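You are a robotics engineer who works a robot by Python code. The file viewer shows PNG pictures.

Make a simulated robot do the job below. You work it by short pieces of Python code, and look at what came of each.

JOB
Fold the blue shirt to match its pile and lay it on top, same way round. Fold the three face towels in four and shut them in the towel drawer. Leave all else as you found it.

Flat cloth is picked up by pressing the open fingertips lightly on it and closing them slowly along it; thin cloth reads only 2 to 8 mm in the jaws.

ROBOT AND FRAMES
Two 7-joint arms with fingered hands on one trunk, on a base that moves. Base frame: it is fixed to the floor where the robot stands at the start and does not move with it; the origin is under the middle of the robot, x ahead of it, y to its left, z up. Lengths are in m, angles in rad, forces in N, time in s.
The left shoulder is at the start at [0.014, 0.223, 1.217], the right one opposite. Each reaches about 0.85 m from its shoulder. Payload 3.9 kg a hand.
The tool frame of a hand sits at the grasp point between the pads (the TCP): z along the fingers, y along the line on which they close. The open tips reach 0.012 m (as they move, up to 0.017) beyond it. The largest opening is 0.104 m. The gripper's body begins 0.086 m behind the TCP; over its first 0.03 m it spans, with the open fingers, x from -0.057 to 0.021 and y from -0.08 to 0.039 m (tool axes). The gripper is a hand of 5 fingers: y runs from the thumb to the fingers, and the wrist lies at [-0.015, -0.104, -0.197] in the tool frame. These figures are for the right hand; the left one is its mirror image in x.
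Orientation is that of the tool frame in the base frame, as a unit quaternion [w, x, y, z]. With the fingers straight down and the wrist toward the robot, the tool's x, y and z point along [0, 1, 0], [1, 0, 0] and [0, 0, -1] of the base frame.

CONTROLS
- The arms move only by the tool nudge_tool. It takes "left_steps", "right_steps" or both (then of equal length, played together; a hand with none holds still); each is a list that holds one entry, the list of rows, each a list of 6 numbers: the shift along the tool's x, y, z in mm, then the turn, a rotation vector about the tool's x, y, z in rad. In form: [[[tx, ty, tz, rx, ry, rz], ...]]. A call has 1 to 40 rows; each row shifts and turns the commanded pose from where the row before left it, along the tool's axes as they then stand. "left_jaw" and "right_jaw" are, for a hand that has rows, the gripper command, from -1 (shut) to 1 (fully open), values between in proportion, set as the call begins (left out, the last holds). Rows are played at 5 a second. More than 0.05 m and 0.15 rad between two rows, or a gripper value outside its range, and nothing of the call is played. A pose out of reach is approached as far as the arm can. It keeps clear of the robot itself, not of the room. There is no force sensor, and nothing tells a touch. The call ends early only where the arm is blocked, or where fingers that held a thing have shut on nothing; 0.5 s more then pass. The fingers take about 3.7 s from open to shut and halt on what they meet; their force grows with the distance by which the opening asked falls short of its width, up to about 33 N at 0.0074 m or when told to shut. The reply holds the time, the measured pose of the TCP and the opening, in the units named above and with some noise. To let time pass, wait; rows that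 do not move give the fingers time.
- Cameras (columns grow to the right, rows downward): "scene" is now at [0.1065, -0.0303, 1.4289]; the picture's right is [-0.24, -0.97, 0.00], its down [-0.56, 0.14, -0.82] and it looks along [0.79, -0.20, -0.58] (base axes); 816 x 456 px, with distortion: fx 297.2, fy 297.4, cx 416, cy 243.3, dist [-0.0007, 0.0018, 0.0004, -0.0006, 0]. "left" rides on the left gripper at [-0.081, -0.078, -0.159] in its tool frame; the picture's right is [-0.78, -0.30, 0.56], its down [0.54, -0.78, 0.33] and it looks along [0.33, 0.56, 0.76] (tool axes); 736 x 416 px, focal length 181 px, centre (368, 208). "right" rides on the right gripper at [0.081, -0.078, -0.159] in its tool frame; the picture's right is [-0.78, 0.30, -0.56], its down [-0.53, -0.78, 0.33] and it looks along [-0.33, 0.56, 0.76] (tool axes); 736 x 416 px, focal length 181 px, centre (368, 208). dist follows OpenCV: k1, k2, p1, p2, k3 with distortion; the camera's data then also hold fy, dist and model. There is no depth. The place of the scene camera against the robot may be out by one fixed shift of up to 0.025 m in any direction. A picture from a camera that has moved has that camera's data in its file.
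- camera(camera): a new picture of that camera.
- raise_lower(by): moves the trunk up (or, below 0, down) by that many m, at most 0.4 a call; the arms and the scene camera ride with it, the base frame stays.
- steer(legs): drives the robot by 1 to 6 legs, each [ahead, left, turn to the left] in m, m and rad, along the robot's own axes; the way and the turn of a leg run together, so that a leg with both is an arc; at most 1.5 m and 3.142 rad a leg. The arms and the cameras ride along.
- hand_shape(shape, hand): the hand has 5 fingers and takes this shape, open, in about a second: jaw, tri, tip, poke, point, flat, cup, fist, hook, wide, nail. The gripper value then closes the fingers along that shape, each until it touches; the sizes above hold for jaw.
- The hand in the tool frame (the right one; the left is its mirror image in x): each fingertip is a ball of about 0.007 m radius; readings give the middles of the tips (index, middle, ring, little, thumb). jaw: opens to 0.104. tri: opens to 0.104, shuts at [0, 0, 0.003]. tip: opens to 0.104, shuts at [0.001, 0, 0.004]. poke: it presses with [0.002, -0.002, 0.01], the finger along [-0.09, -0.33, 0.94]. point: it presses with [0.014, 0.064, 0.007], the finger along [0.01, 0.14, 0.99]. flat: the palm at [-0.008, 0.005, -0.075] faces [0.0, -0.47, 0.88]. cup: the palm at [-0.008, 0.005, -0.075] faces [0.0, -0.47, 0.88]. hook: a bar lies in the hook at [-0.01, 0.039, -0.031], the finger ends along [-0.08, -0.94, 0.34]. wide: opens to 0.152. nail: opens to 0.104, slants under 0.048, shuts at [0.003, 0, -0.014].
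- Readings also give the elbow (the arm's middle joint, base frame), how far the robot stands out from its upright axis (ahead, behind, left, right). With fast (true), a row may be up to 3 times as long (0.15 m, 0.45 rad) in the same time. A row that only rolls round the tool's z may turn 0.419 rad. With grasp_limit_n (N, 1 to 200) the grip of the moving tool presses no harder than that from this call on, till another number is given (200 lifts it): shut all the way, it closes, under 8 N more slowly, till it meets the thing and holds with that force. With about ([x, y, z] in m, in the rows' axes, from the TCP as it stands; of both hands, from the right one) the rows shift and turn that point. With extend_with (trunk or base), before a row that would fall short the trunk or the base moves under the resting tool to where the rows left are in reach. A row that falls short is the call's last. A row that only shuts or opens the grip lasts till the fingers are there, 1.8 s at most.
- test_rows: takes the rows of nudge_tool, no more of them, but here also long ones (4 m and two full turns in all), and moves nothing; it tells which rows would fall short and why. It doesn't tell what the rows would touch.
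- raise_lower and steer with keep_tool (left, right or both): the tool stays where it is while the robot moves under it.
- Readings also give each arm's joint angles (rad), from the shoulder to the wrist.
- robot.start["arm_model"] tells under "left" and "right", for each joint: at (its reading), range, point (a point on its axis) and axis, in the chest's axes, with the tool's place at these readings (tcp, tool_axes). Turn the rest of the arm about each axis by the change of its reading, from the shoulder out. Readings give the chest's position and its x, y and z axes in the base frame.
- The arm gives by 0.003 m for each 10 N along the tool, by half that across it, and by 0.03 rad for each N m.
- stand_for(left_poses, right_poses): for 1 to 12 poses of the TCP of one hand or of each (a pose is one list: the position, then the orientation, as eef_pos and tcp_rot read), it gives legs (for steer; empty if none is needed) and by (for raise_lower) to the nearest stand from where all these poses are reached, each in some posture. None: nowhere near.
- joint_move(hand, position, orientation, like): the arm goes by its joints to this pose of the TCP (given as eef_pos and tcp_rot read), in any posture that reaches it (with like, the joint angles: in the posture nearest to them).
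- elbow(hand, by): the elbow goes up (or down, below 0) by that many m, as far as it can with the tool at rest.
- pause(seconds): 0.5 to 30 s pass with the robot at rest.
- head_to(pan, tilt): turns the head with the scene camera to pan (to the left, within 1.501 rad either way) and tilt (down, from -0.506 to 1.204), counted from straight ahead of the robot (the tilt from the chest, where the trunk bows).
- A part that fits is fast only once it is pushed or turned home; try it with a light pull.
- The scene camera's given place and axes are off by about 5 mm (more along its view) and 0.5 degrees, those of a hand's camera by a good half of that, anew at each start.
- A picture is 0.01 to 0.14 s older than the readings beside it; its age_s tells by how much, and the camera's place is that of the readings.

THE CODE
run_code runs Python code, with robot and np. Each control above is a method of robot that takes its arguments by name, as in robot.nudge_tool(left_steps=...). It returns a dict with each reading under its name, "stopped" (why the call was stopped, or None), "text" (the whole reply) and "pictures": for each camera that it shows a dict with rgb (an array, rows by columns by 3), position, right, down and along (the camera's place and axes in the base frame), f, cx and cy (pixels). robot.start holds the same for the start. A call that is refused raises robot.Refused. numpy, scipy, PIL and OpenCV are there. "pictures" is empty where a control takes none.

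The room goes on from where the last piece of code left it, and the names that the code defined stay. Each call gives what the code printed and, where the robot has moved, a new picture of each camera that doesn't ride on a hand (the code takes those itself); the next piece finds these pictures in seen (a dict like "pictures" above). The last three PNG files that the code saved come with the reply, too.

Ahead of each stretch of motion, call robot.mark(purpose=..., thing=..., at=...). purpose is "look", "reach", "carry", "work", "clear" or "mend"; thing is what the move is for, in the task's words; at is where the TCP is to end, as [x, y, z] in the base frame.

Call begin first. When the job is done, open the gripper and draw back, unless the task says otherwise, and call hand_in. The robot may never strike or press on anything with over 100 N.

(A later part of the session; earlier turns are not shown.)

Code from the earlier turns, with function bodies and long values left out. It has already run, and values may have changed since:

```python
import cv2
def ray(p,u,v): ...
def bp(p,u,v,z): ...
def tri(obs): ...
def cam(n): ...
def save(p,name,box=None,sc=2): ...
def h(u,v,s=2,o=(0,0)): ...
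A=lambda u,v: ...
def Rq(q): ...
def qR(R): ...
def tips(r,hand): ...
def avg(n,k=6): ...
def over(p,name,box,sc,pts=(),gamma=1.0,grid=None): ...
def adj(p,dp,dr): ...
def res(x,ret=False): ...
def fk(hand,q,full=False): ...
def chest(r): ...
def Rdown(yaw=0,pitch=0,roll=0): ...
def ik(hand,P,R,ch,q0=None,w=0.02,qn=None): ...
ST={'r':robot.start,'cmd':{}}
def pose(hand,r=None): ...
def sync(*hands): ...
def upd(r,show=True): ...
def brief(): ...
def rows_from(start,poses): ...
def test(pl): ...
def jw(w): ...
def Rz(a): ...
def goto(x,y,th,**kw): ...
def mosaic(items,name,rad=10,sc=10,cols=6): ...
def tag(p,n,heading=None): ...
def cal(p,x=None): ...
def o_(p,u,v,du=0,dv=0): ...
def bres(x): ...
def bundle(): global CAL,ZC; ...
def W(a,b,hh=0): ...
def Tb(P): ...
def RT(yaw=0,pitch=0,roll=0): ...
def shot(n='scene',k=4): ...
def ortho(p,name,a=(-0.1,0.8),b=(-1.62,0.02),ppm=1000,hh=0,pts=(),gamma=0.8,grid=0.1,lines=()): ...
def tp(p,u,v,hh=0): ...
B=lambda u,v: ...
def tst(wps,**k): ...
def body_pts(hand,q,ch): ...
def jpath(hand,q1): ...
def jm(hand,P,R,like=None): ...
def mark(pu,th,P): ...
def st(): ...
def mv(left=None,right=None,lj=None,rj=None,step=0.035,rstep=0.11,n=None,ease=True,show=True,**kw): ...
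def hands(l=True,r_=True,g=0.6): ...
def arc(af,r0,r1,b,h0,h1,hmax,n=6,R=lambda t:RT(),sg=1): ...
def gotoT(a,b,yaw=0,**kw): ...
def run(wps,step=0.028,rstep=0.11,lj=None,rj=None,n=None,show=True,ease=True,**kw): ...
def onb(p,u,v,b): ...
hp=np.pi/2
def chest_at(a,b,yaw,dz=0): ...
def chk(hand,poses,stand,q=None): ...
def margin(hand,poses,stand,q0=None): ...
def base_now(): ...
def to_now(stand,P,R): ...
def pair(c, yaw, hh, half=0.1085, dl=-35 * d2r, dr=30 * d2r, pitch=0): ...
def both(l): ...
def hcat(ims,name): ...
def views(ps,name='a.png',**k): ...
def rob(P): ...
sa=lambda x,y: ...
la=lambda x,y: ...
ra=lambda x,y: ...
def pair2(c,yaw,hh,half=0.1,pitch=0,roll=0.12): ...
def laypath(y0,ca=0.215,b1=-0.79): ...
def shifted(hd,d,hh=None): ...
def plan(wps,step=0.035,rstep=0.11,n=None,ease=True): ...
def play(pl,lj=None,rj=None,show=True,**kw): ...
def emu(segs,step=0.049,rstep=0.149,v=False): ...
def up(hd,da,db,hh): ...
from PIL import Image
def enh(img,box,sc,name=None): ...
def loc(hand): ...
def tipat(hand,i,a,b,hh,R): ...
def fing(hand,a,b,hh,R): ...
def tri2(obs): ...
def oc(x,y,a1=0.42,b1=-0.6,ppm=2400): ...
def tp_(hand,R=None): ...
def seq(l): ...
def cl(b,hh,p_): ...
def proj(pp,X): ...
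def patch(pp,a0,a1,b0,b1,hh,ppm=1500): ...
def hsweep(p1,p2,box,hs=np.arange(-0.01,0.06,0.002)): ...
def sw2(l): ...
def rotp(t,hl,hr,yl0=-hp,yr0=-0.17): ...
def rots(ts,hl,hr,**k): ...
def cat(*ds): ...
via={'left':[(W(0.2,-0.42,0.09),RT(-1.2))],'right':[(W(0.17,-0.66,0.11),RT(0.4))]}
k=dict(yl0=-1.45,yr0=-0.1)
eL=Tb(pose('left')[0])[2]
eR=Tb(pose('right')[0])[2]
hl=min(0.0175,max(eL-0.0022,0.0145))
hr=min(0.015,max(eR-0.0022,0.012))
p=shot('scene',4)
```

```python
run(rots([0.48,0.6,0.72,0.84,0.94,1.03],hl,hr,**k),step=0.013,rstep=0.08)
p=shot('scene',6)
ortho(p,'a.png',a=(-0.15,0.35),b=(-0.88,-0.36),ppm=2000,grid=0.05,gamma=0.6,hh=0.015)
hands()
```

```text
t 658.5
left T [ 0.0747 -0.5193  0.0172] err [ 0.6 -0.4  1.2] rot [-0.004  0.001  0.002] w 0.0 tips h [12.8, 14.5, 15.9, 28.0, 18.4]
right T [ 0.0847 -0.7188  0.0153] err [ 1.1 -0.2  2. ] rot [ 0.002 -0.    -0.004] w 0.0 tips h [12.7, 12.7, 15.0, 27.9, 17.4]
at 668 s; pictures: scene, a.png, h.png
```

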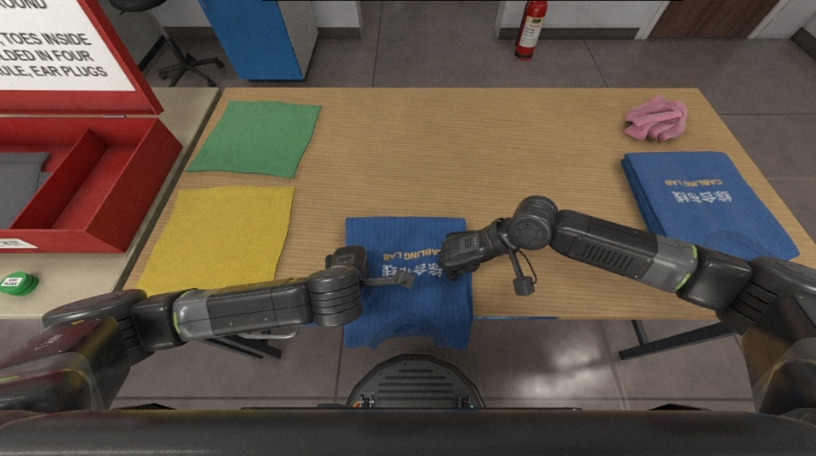

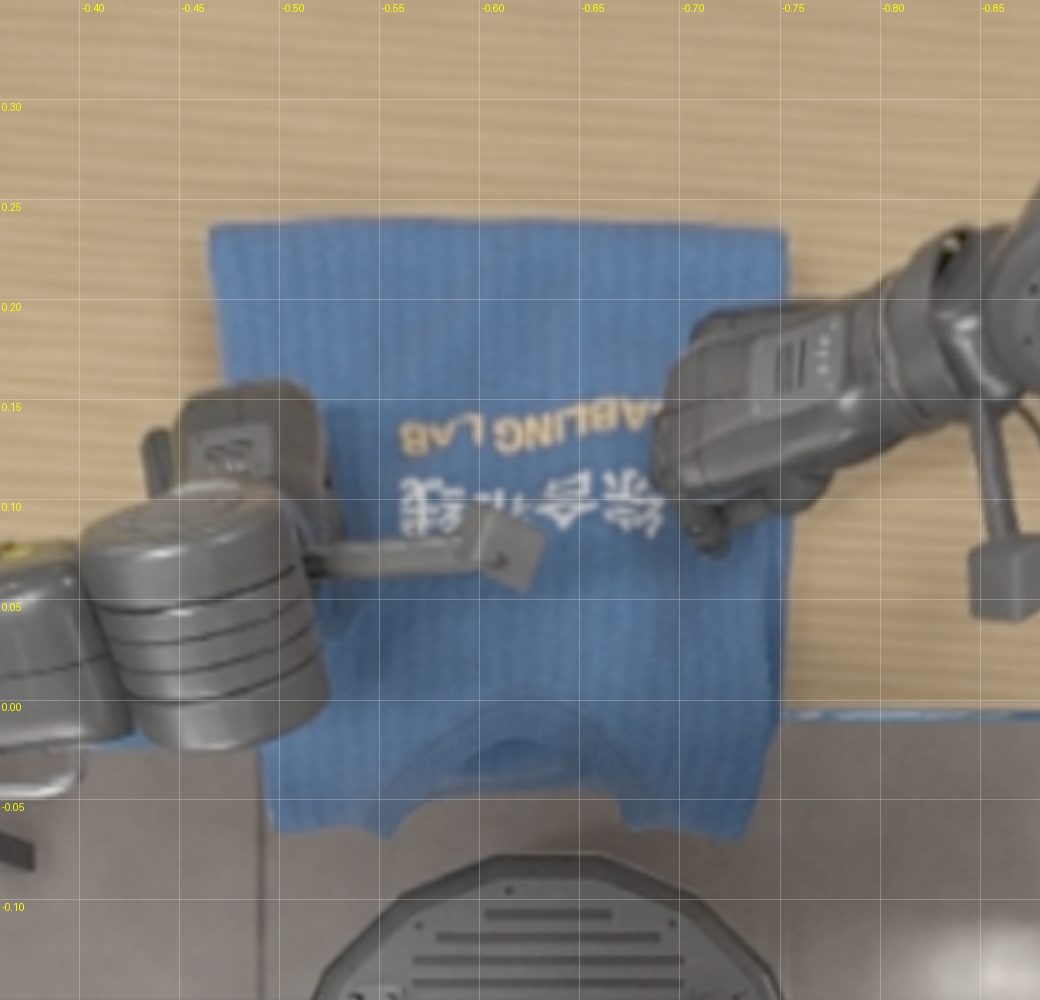

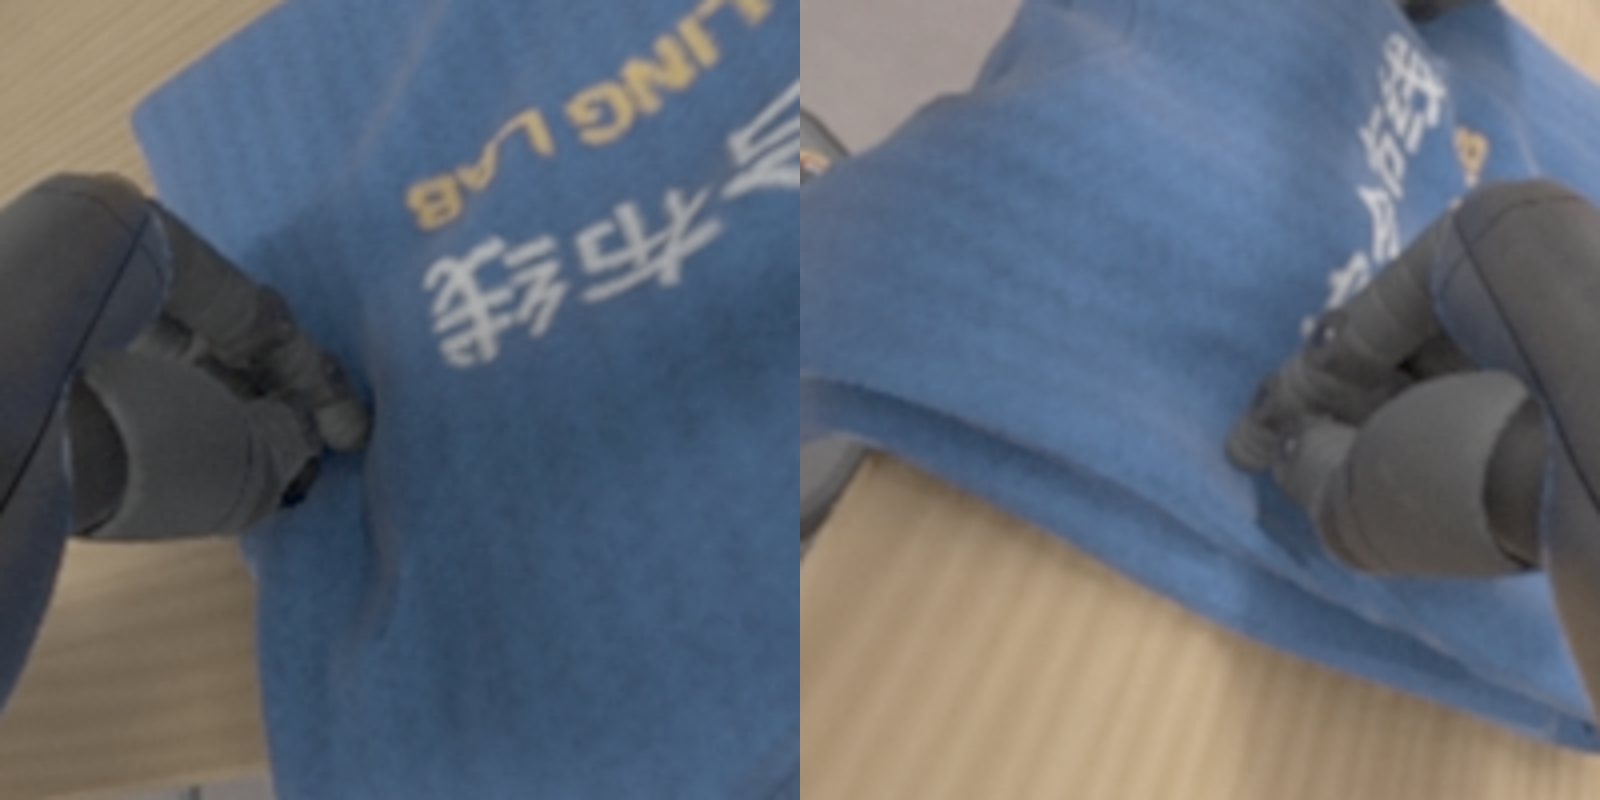

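```python
def cp(a,hh,pit,bc=-0.617,yw=0.2,half=0.093):
    return (W(a,bc+half,hh),RT(-yw,pit)),(W(a,bc-half,hh),RT(yw,pit))
def cps(l,**k):
    a=[cp(*x,**k) for x in l]; return {'left':[x[0] for x in a],'right':[x[1] for x in a]}
cur=(-0.2474,-0.6335,0)
lift={'left':[(W(0.075,-0.51,0.06),RT(0,0))],'right':[(W(0.085,-0.73,0.06),RT(1.1,0))]}
for ar in (-0.48,-0.54,-0.6):
  for pit in (-1.1,-1.35):
    print(ar,pit,emu([(cur,lift),((ar,-0.617,0),cps([(-0.15,0.03,-0.7),(-0.13,-0.02,pit),(-0.02,-0.02,pit),(-0.02,0.02,pit),(0.07,0.25,pit+0.1),(0.15,0.40,-1.0)]))]))
```

```text
-0.48 -1.1 (25, 'every row is in reach')
-0.48 -1.35 (27, 'every row is in reach')
-0.54 -1.1 (25, 'every row is in reach')
-0.54 -1.35 (27, 'every row is in reach')
-0.6 -1.1 (25, 'every row is in reach')
-0.6 -1.35 (27, 'every row is in reach')
at 674 s; pictures: scene
```

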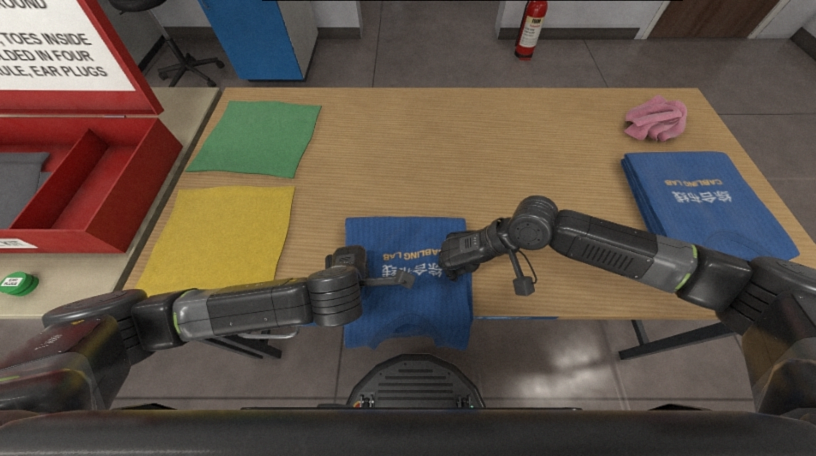

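```python
mark('reach','blue shirt',cp(-0.14,-0.01,-1.25)[0][0])
run({'left':[(W(0.074,-0.519,0.04),RT(0.1,0)),(W(0.075,-0.51,0.07),RT(0,-0.1))],'right':[(W(0.084,-0.719,0.04),RT(1.4,0)),(W(0.085,-0.73,0.07),RT(1.05,-0.1))]},step=0.025,rstep=0.14,show=False)
gotoT(-0.52,-0.617,0); sync()
run(cps([(-0.17,0.04,-0.7),(-0.145,-0.01,-1.25)]),step=0.03,rstep=0.13,lj=0.09,rj=0.09)
p=shot('scene',6); pl=shot('left',8); pr=shot('right',8)
Image.fromarray(pl['rgb']).resize((1472,832),Image.LANCZOS).save('a.png')
Image.fromarray(pr['rgb']).resize((1472,832),Image.LANCZOS).save('b.png')
over(p,'c.png',(300,150,540,340),5,gamma=0.7)
```

```text
t 680.2 stopped None base [0.1367, -0.7737, -0.052] chest [0.1107, -0.772, 1.2175] out [0.39, 0.35, 0.51, 0.55]
  left [0.4647, -0.6688, 0.8543] w 0.0 err [0. 0. 0.] q [0.674, 0.777, -1.415, 2.391, 0.024, -1.614, 1.464] el [0.329, -0.345, 1.024]
  right [0.4616, -0.8883, 0.8533] w 0.0008 err [0. 0. 0.] q [0.648, 0.949, -1.155, 2.201, 0.852, -0.813, 0.124] el [0.252, -1.259, 1.057]
robot T [-0.5171 -0.6168] 0.0075
t 684.3
left T [-0.1447 -0.5237 -0.0096] err [0.3 0.3 0.4] rot [ 0.004  0.002 -0.   ] w 0.0905 tips h [35.2, 38.6, 39.4, 44.9, -60.9]
right T [-0.1443 -0.7103 -0.0099] err [ 0.7 -0.3  0.1] rot [-0.003 -0.002 -0.001] w 0.0931 tips h [35.5, 38.0, 40.2, 44.0, -61.6]
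at 684 s; pictures: scene, a.png, b.png, c.png
```

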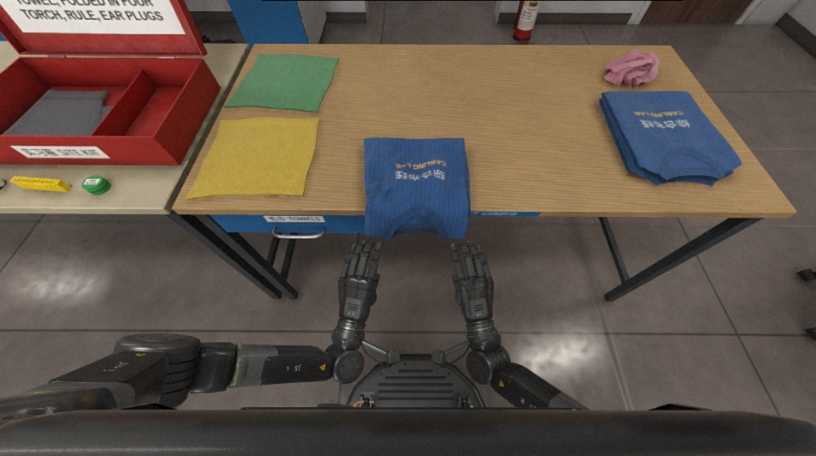

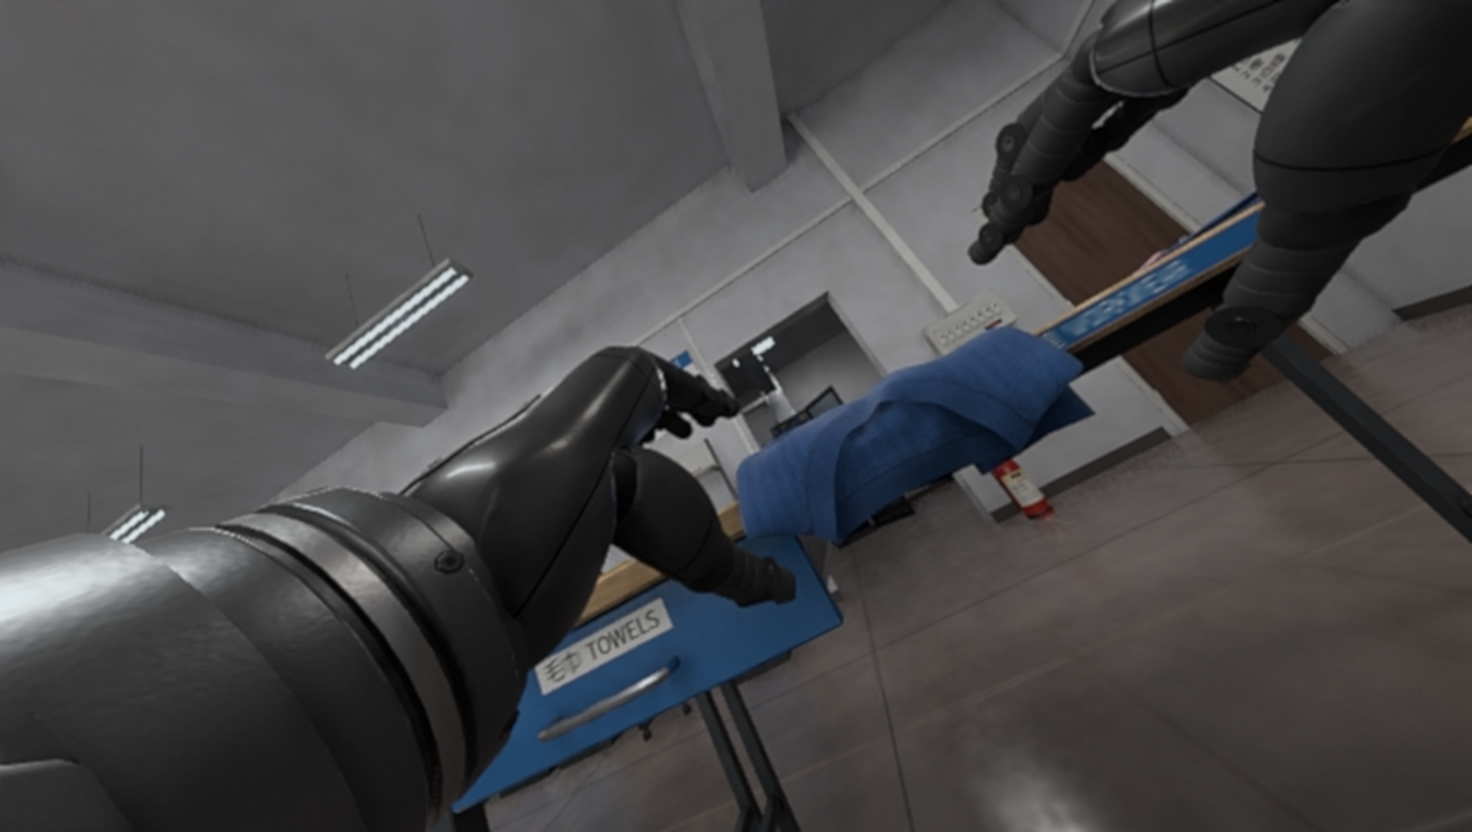

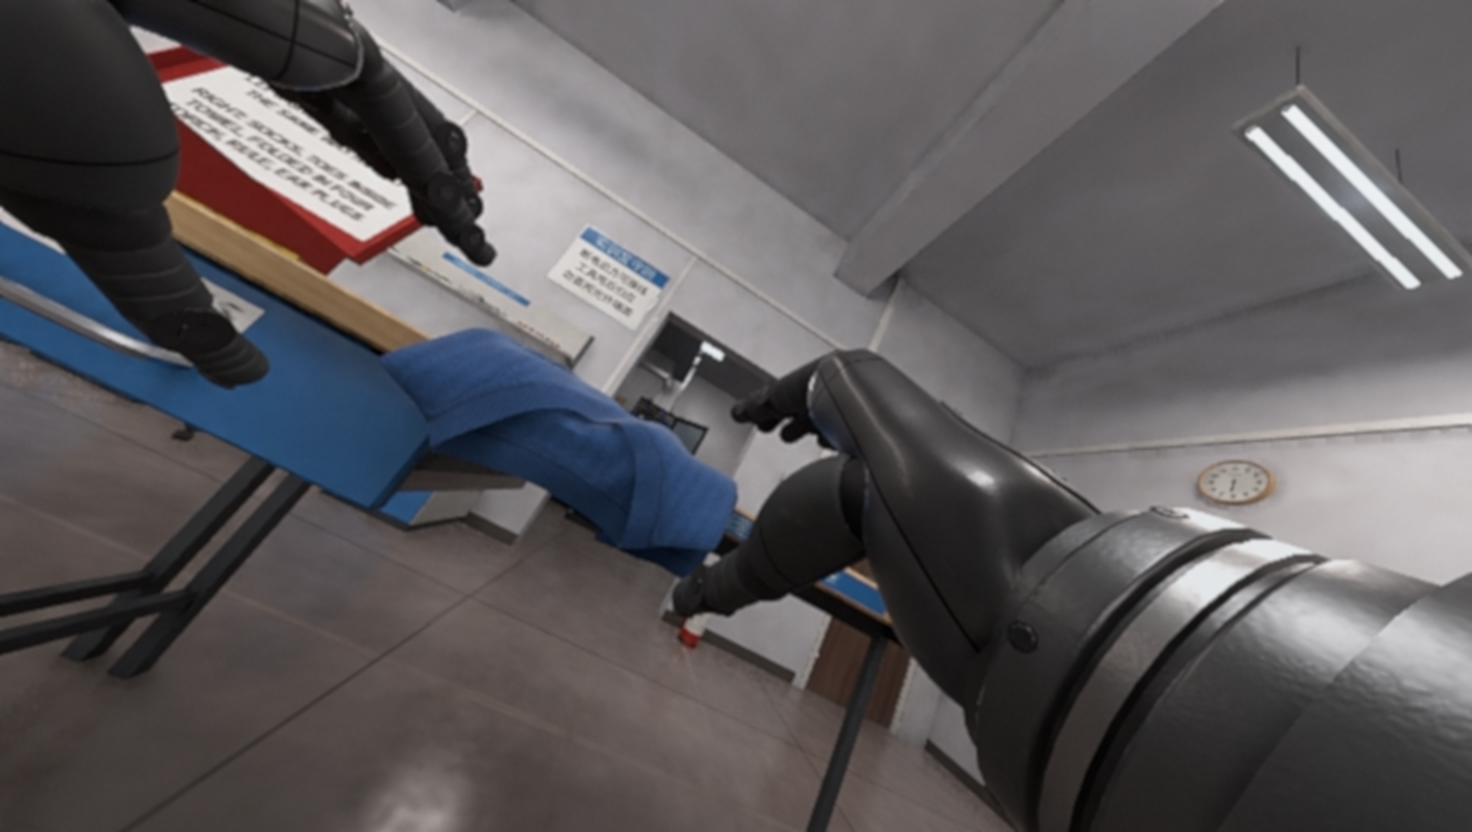

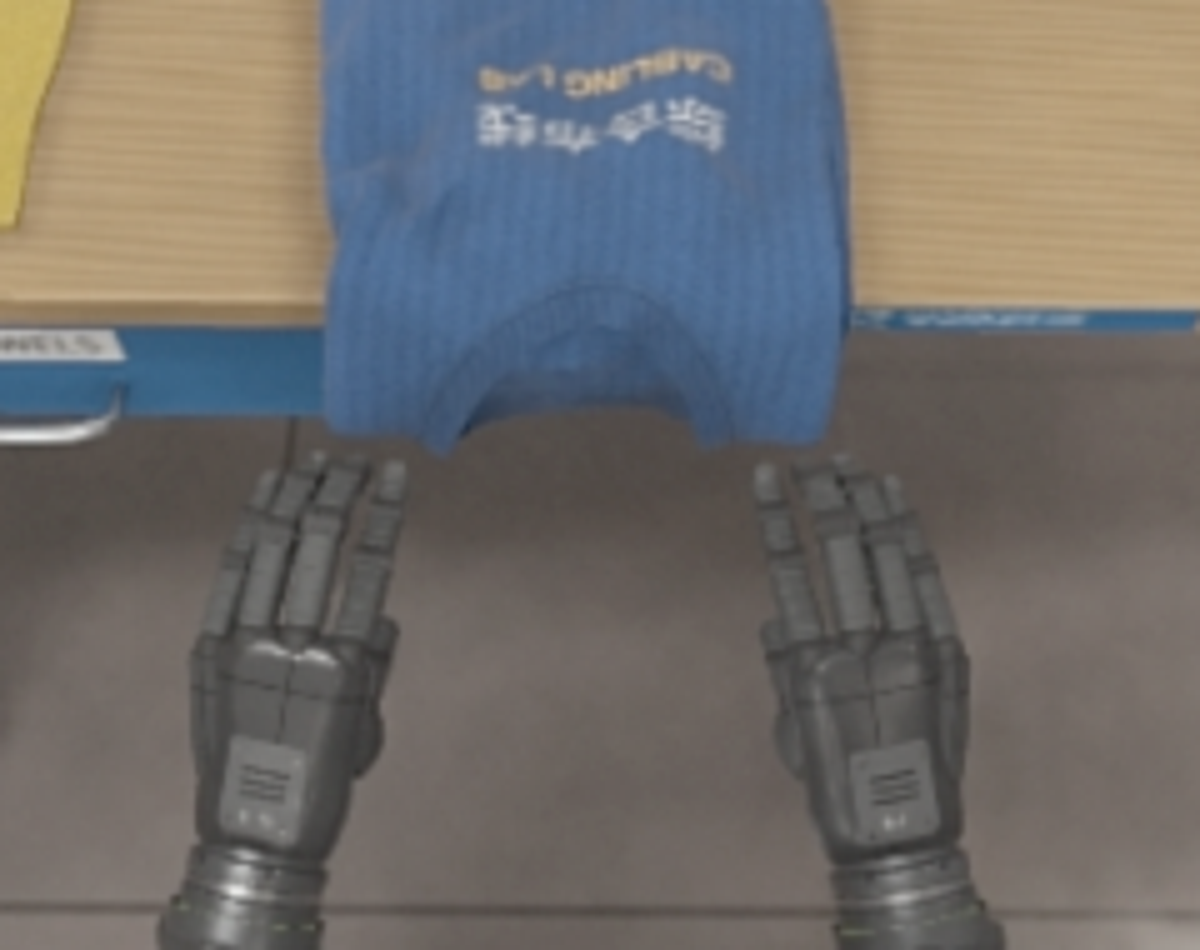

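```python
from PIL import ImageDraw
def front(pp,a0,b=(-0.8,-0.44),hh=(-0.12,0.06),ppm=4000,gamma=0.6,grid=0.02):
    Hh,B=np.meshgrid(np.arange(hh[1],hh[0],-1/ppm),np.arange(b[1],b[0],-1/ppm),indexing='ij')
    o=W(a0,0,0); X=o+B[...,None]*(W(a0,1,0)-o)+Hh[...,None]*np.array([0,0,1.0])
    uv=proj(pp,X).astype(np.float32)
    im=cv2.remap(pp['rgb'],uv[...,0],uv[...,1],cv2.INTER_CUBIC)
    im=(255*(im/255.)**gamma).astype(np.uint8); I=Image.fromarray(im); d=ImageDraw.Draw(I,'RGBA')
    for v in np.arange(np.ceil(b[0]/grid)*grid,b[1],grid):
        x=(b[1]-v)*ppm; d.line([(x,0),(x,I.size[1])],fill=(255,255,255,50)); d.text((x+2,2),'%.2f'%v,fill=(255,255,0))
    for v in np.arange(np.ceil(hh[0]/grid)*grid,hh[1],grid):
        y=(hh[1]-v)*ppm; d.line([(0,y),(I.size[0],y)],fill=(255,255,255,50)); d.text((2,y+2),'%.2f'%v,fill=(255,255,0))
    return np.array(I)
Image.fromarray(np.vstack([front(pl,-0.04),front(pr,-0.04)])).save('a.png')
print(Tb(pl['position']),Tb(pr['position']))
```

```text
[-0.3345 -0.5674 -0.035 ] [-0.3276 -0.6667 -0.0324]
at 684 s; pictures: a.png
```

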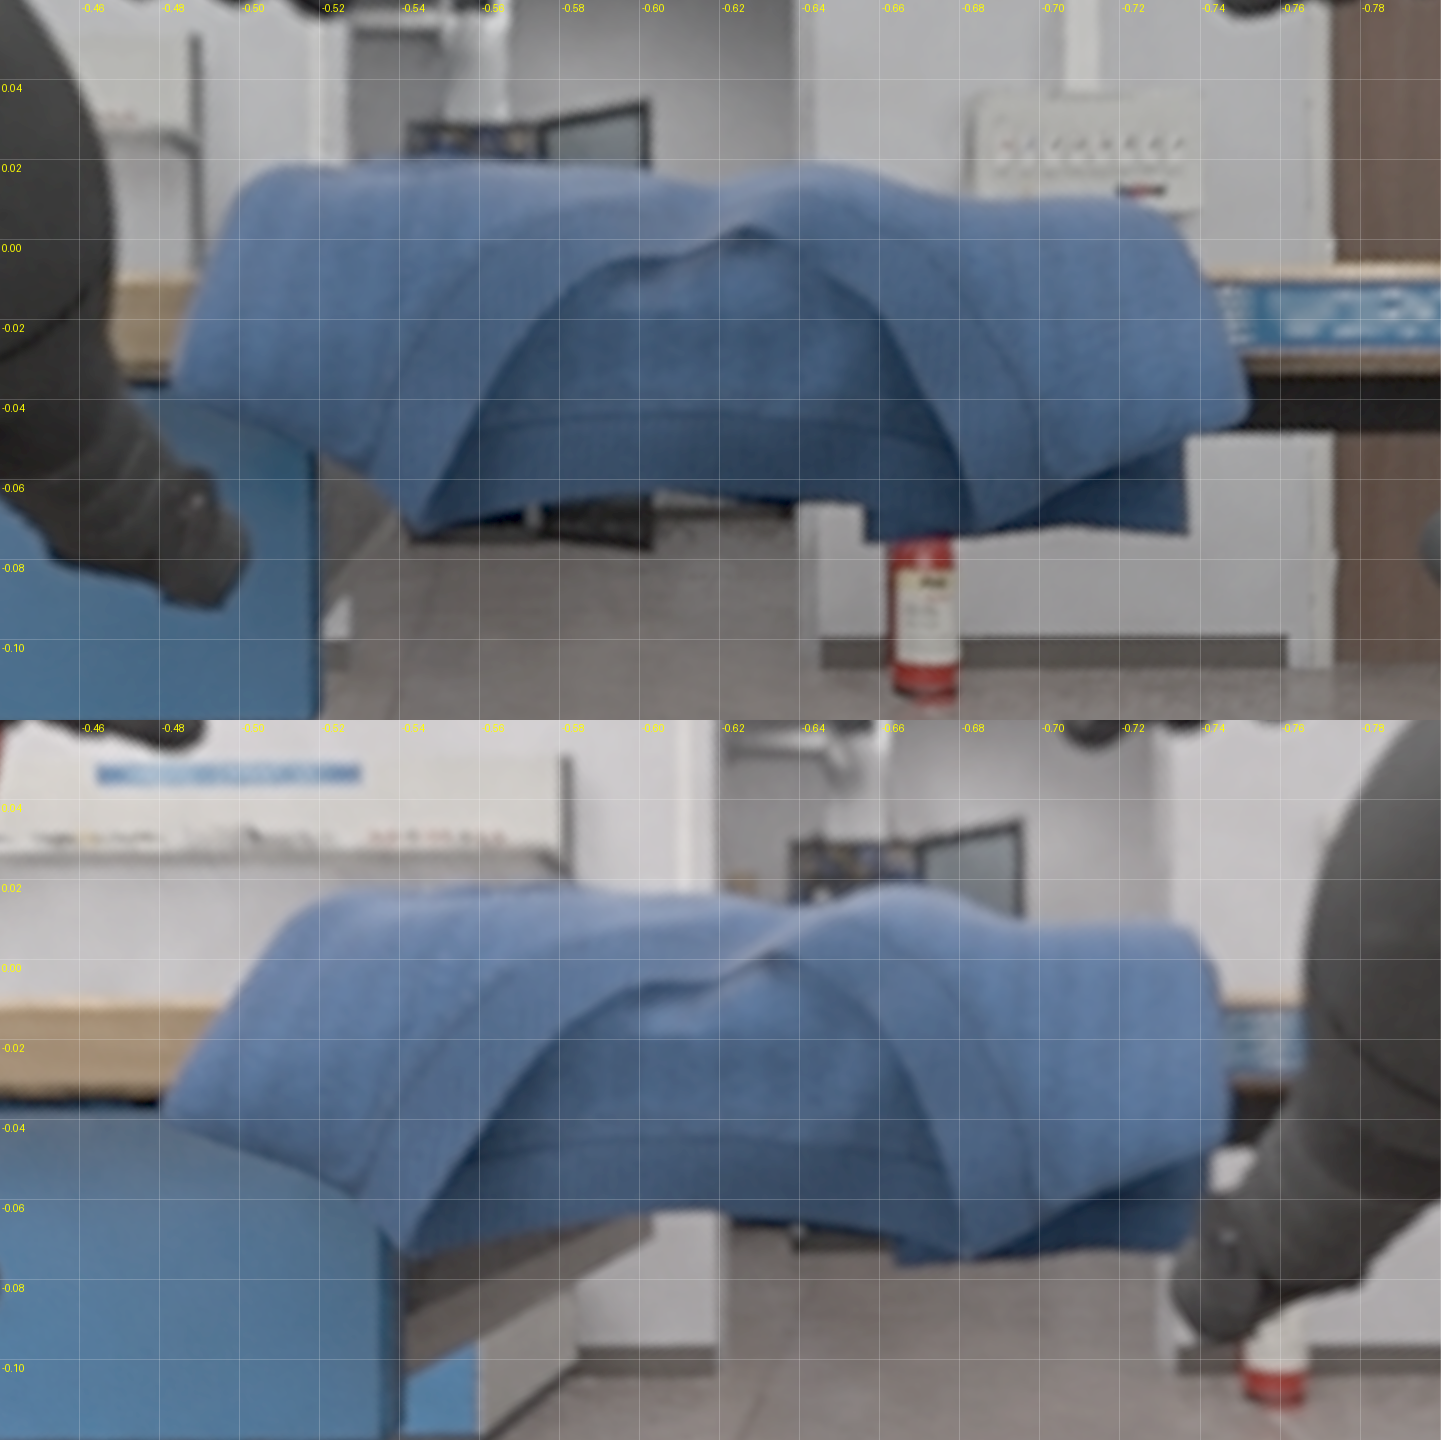

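```python
ortho(p,'a.png',a=(-0.08,0.08),b=(-0.95,-0.3),ppm=2400,grid=0.02,gamma=0.7,hh=-0.003)
for pp in (pl,pr):
    im=front(pp,0.0,b=(-0.95,-0.15),hh=(-0.2,0.03),ppm=1900)
    Image.fromarray(im).save('b.png' if pp is pl else 'c.png')
```

```text
at 684 s; pictures: a.png, b.png, c.png
```

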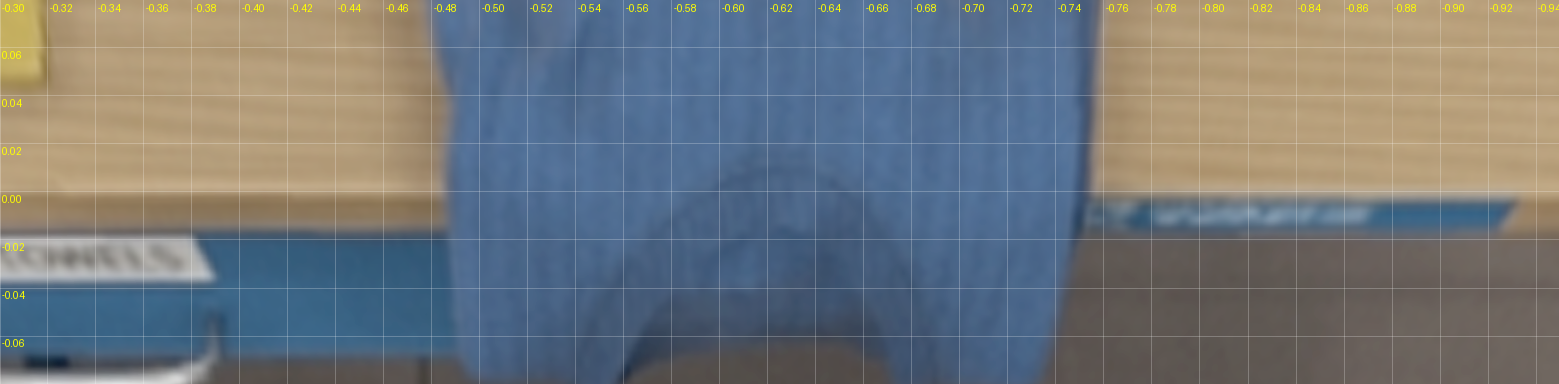

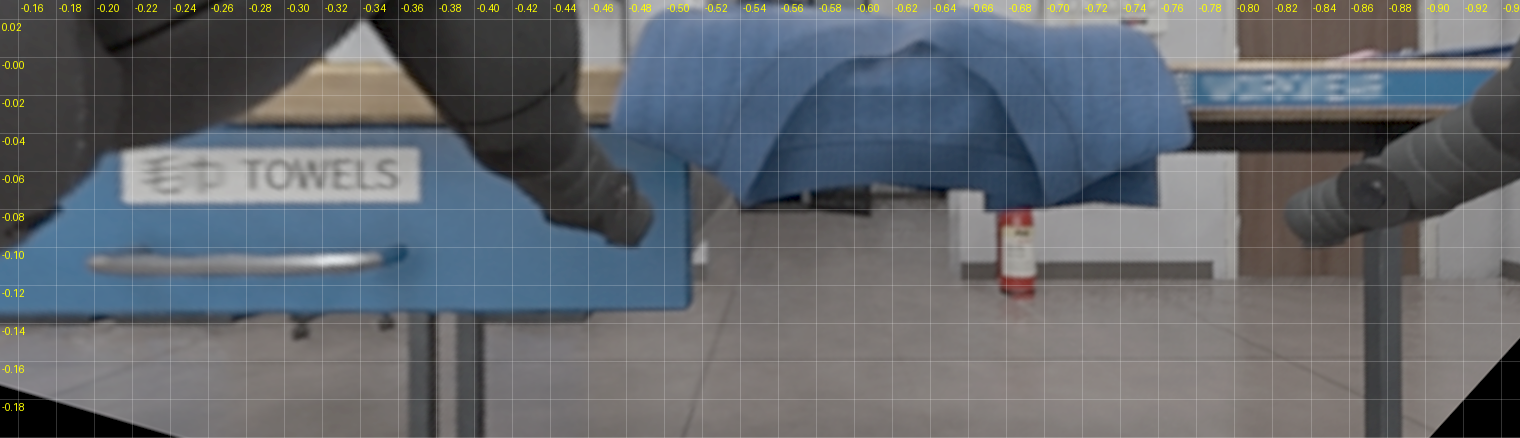

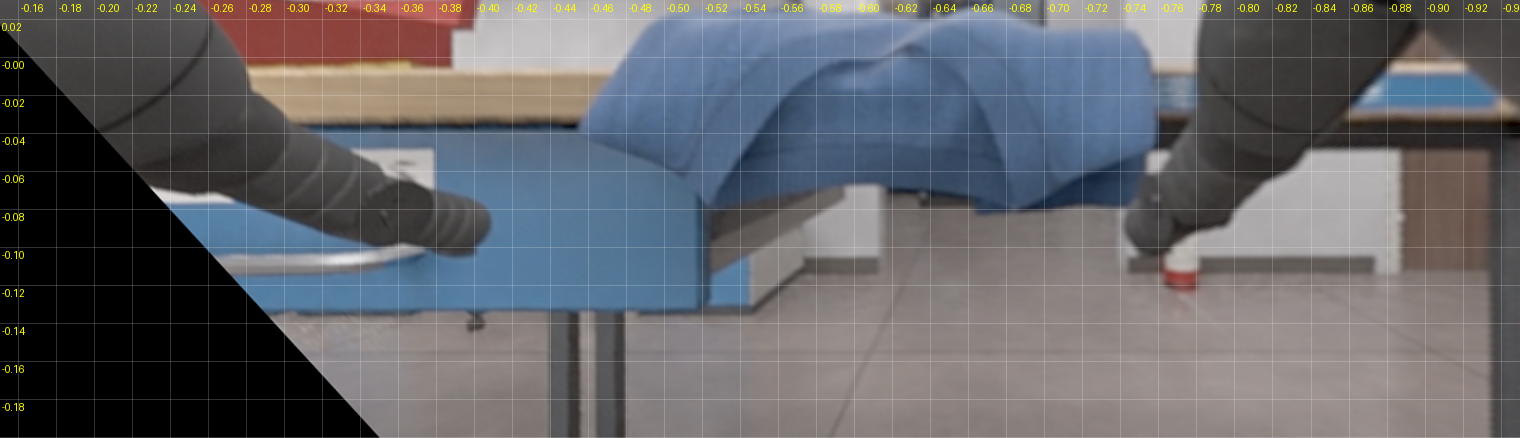

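```python
PI=-1.42
def LR(l,r_,pit=PI): return {'left':[(W(a,-0.526,hh),RT(-0.2,pit)) for a,hh in l],'right':[(W(a,-0.712,hh),RT(0.2,pit)) for a,hh in r_]}
mark('reach','blue shirt',W(-0.004,-0.526,-0.021))
run(LR([(-0.10,-0.021),(-0.005,-0.021)],[(-0.10,-0.030),(-0.005,-0.030)]),step=0.016,lj=0.104,rj=0.104)
print(np.round([Tb(x) for x in tips(ST['r'],'left')],3),np.round([Tb(x) for x in tips(ST['r'],'right')],3))
pl=shot('left',6); pr=shot('right',6)
Image.fromarray(np.vstack([front(pl,-0.03),front(pr,-0.03)])).save('a.png')
hands()
```

```text
t 687.8
left T [-0.0049 -0.5257 -0.0206] err [0.1 0.3 0.4] rot [ 0.    -0.001  0.   ] w 0.1027 tips h [32.6, 37.7, 37.8, 40.4, -80.3]
right T [-0.0042 -0.7123 -0.0302] err [ 0.8 -0.3 -0.2] rot [-0.004  0.001  0.   ] w 0.0978 tips h [27.1, 27.2, 28.3, 29.2, -89.2]
[[ 0.006 -0.534  0.033]
 [ 0.01  -0.517  0.038]
 [ 0.009 -0.5    0.038]
 [-0.007 -0.482  0.04 ]
 [-0.012 -0.524 -0.08 ]] [[ 0.007 -0.704  0.027]
 [ 0.012 -0.721  0.027]
 [ 0.01  -0.739  0.028]
 [-0.005 -0.756  0.029]
 [-0.013 -0.714 -0.089]]
at 702 s; pictures: scene, a.png, h.png
```

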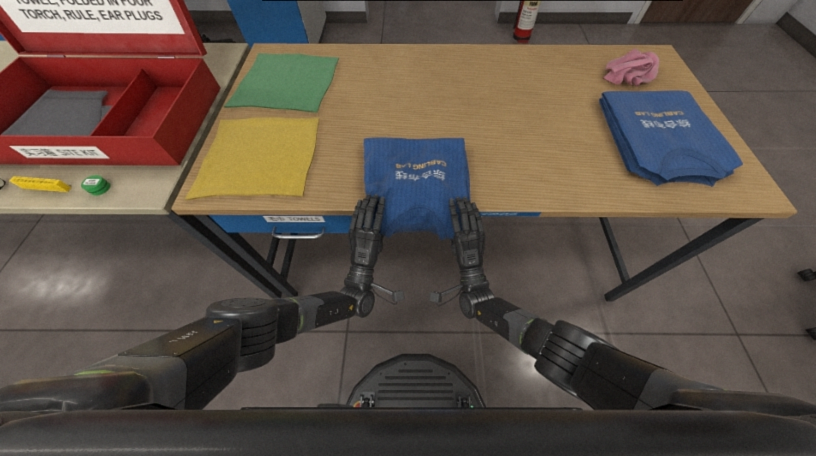

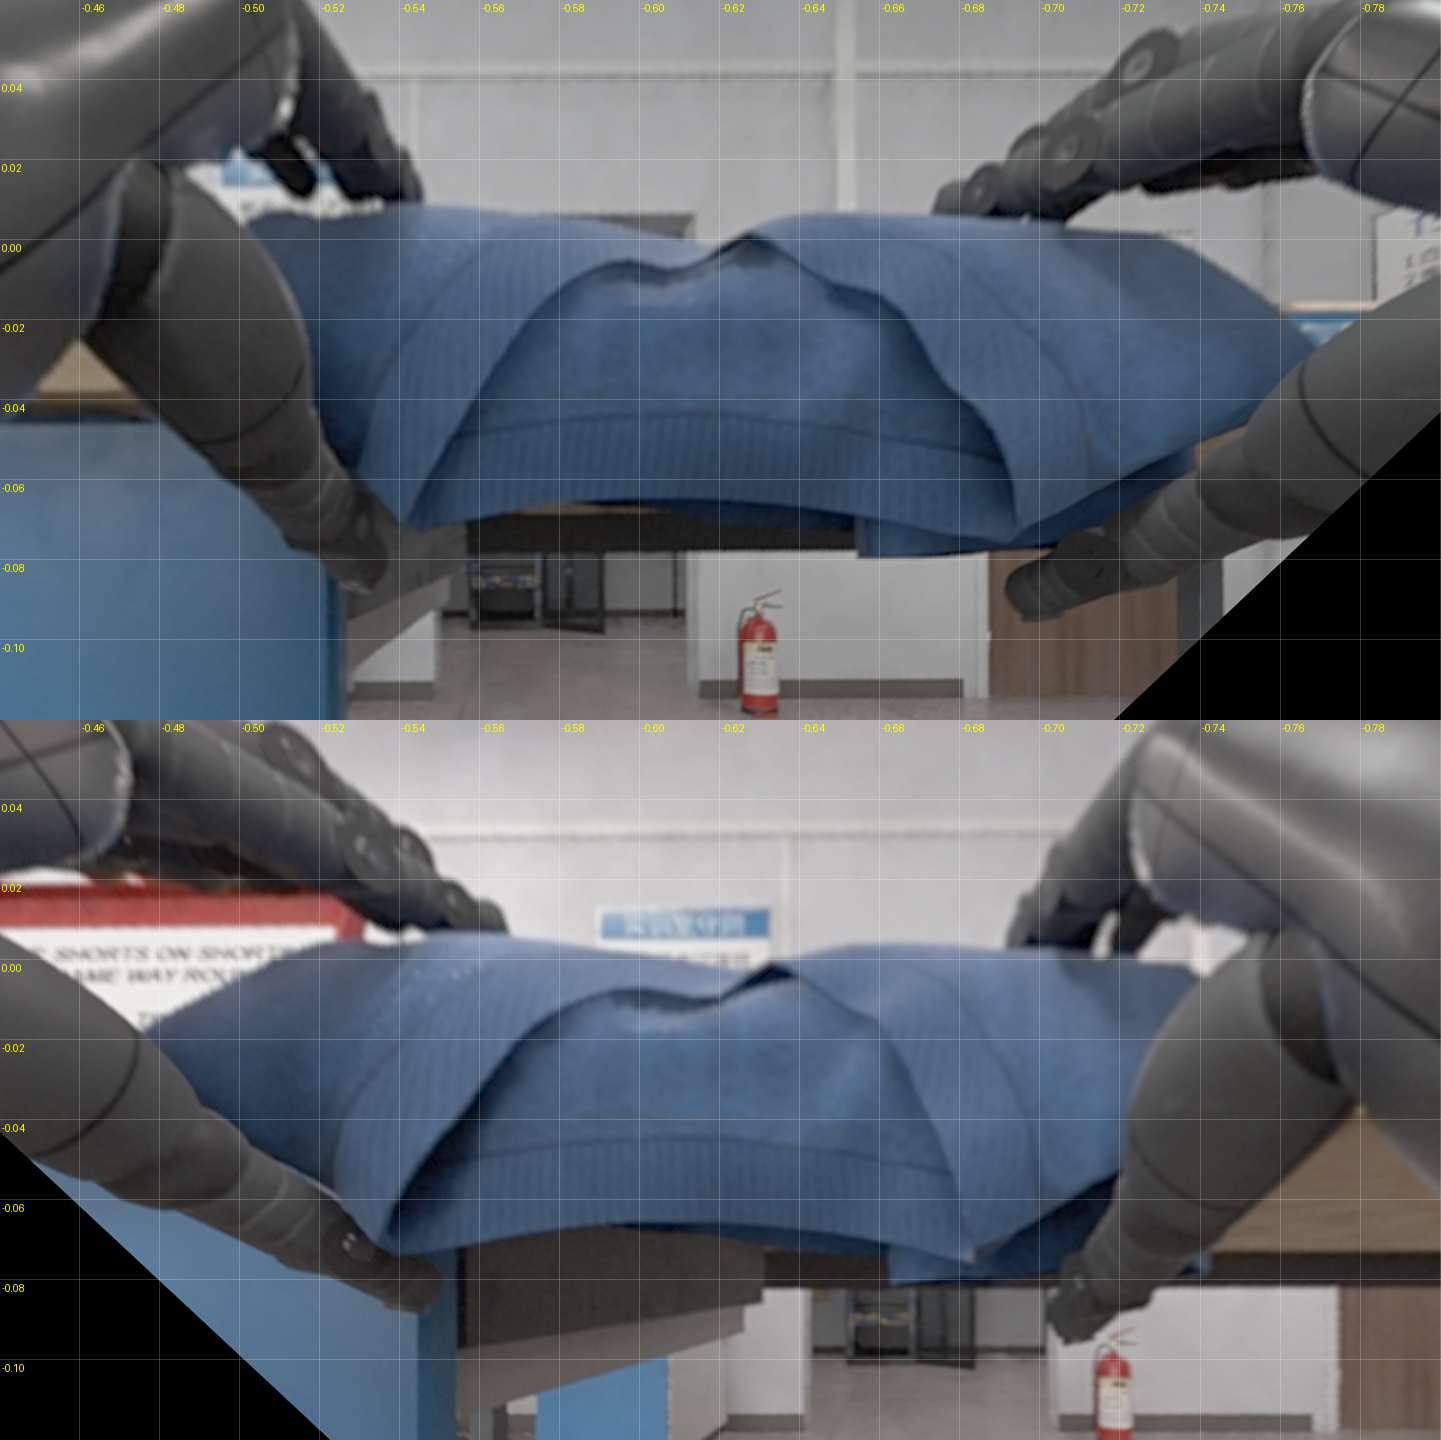

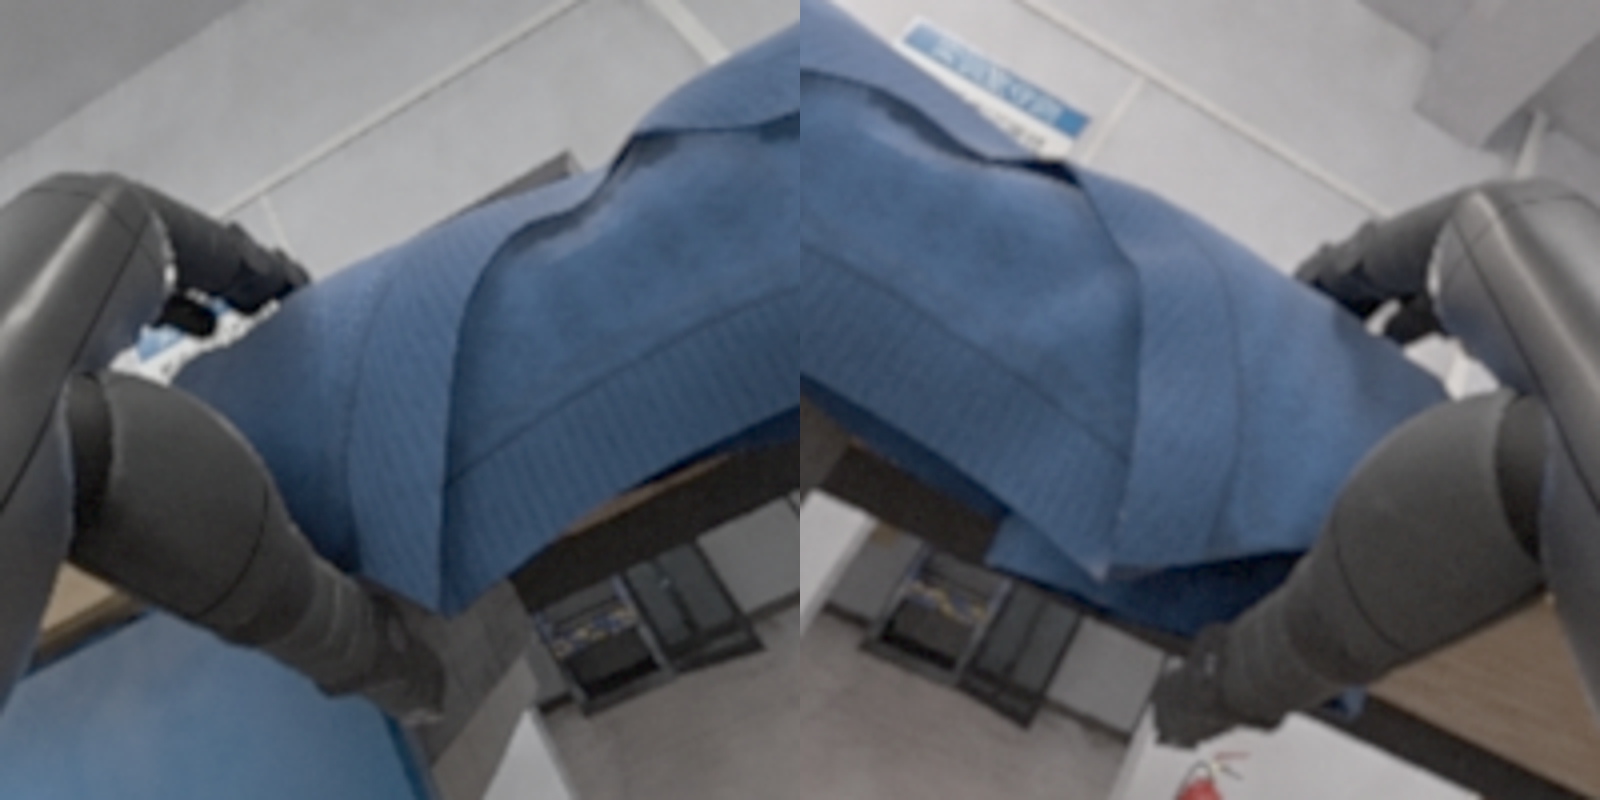

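```python
mark('reach','blue shirt',W(-0.028,-0.526,0.0))
s_=LR([(-0.008,-0.013),(-0.019,-0.0055)],[(-0.015,-0.025),(-0.034,-0.0135)])
run(s_,n=10,ease=False,lj=0.05,rj=0.05)
print(np.round([Tb(x) for x in tips(ST['r'],'left')],3),np.round([Tb(x) for x in tips(ST['r'],'right')],3))
pl=shot('left',4); pr=shot('right',4)
Image.fromarray(np.vstack([front(pl,-0.04),front(pr,-0.04)])).save('a.png')
hands()
```

```text
t 705.4
left T [-0.0189 -0.5262 -0.0055] err [ 0.1 -0.2 -0. ] rot [ 0.002 -0.004 -0.   ] w 0.0216 tips h [11.3, 9.9, 7.6, 10.0, -23.9]
right T [-0.0341 -0.7122 -0.0137] err [-0.1 -0.2 -0.2] rot [-0.005  0.002 -0.001] w 0.0221 tips h [2.0, 3.3, -0.6, 3.4, -28.8]
[[-0.014 -0.533  0.011]
 [-0.01  -0.517  0.01 ]
 [-0.011 -0.499  0.008]
 [-0.02  -0.482  0.01 ]
 [-0.018 -0.526 -0.024]] [[-0.029 -0.705  0.002]
 [-0.025 -0.723  0.003]
 [-0.026 -0.739 -0.001]
 [-0.036 -0.756  0.003]
 [-0.034 -0.712 -0.029]]
at 717 s; pictures: scene, a.png, h.png
```

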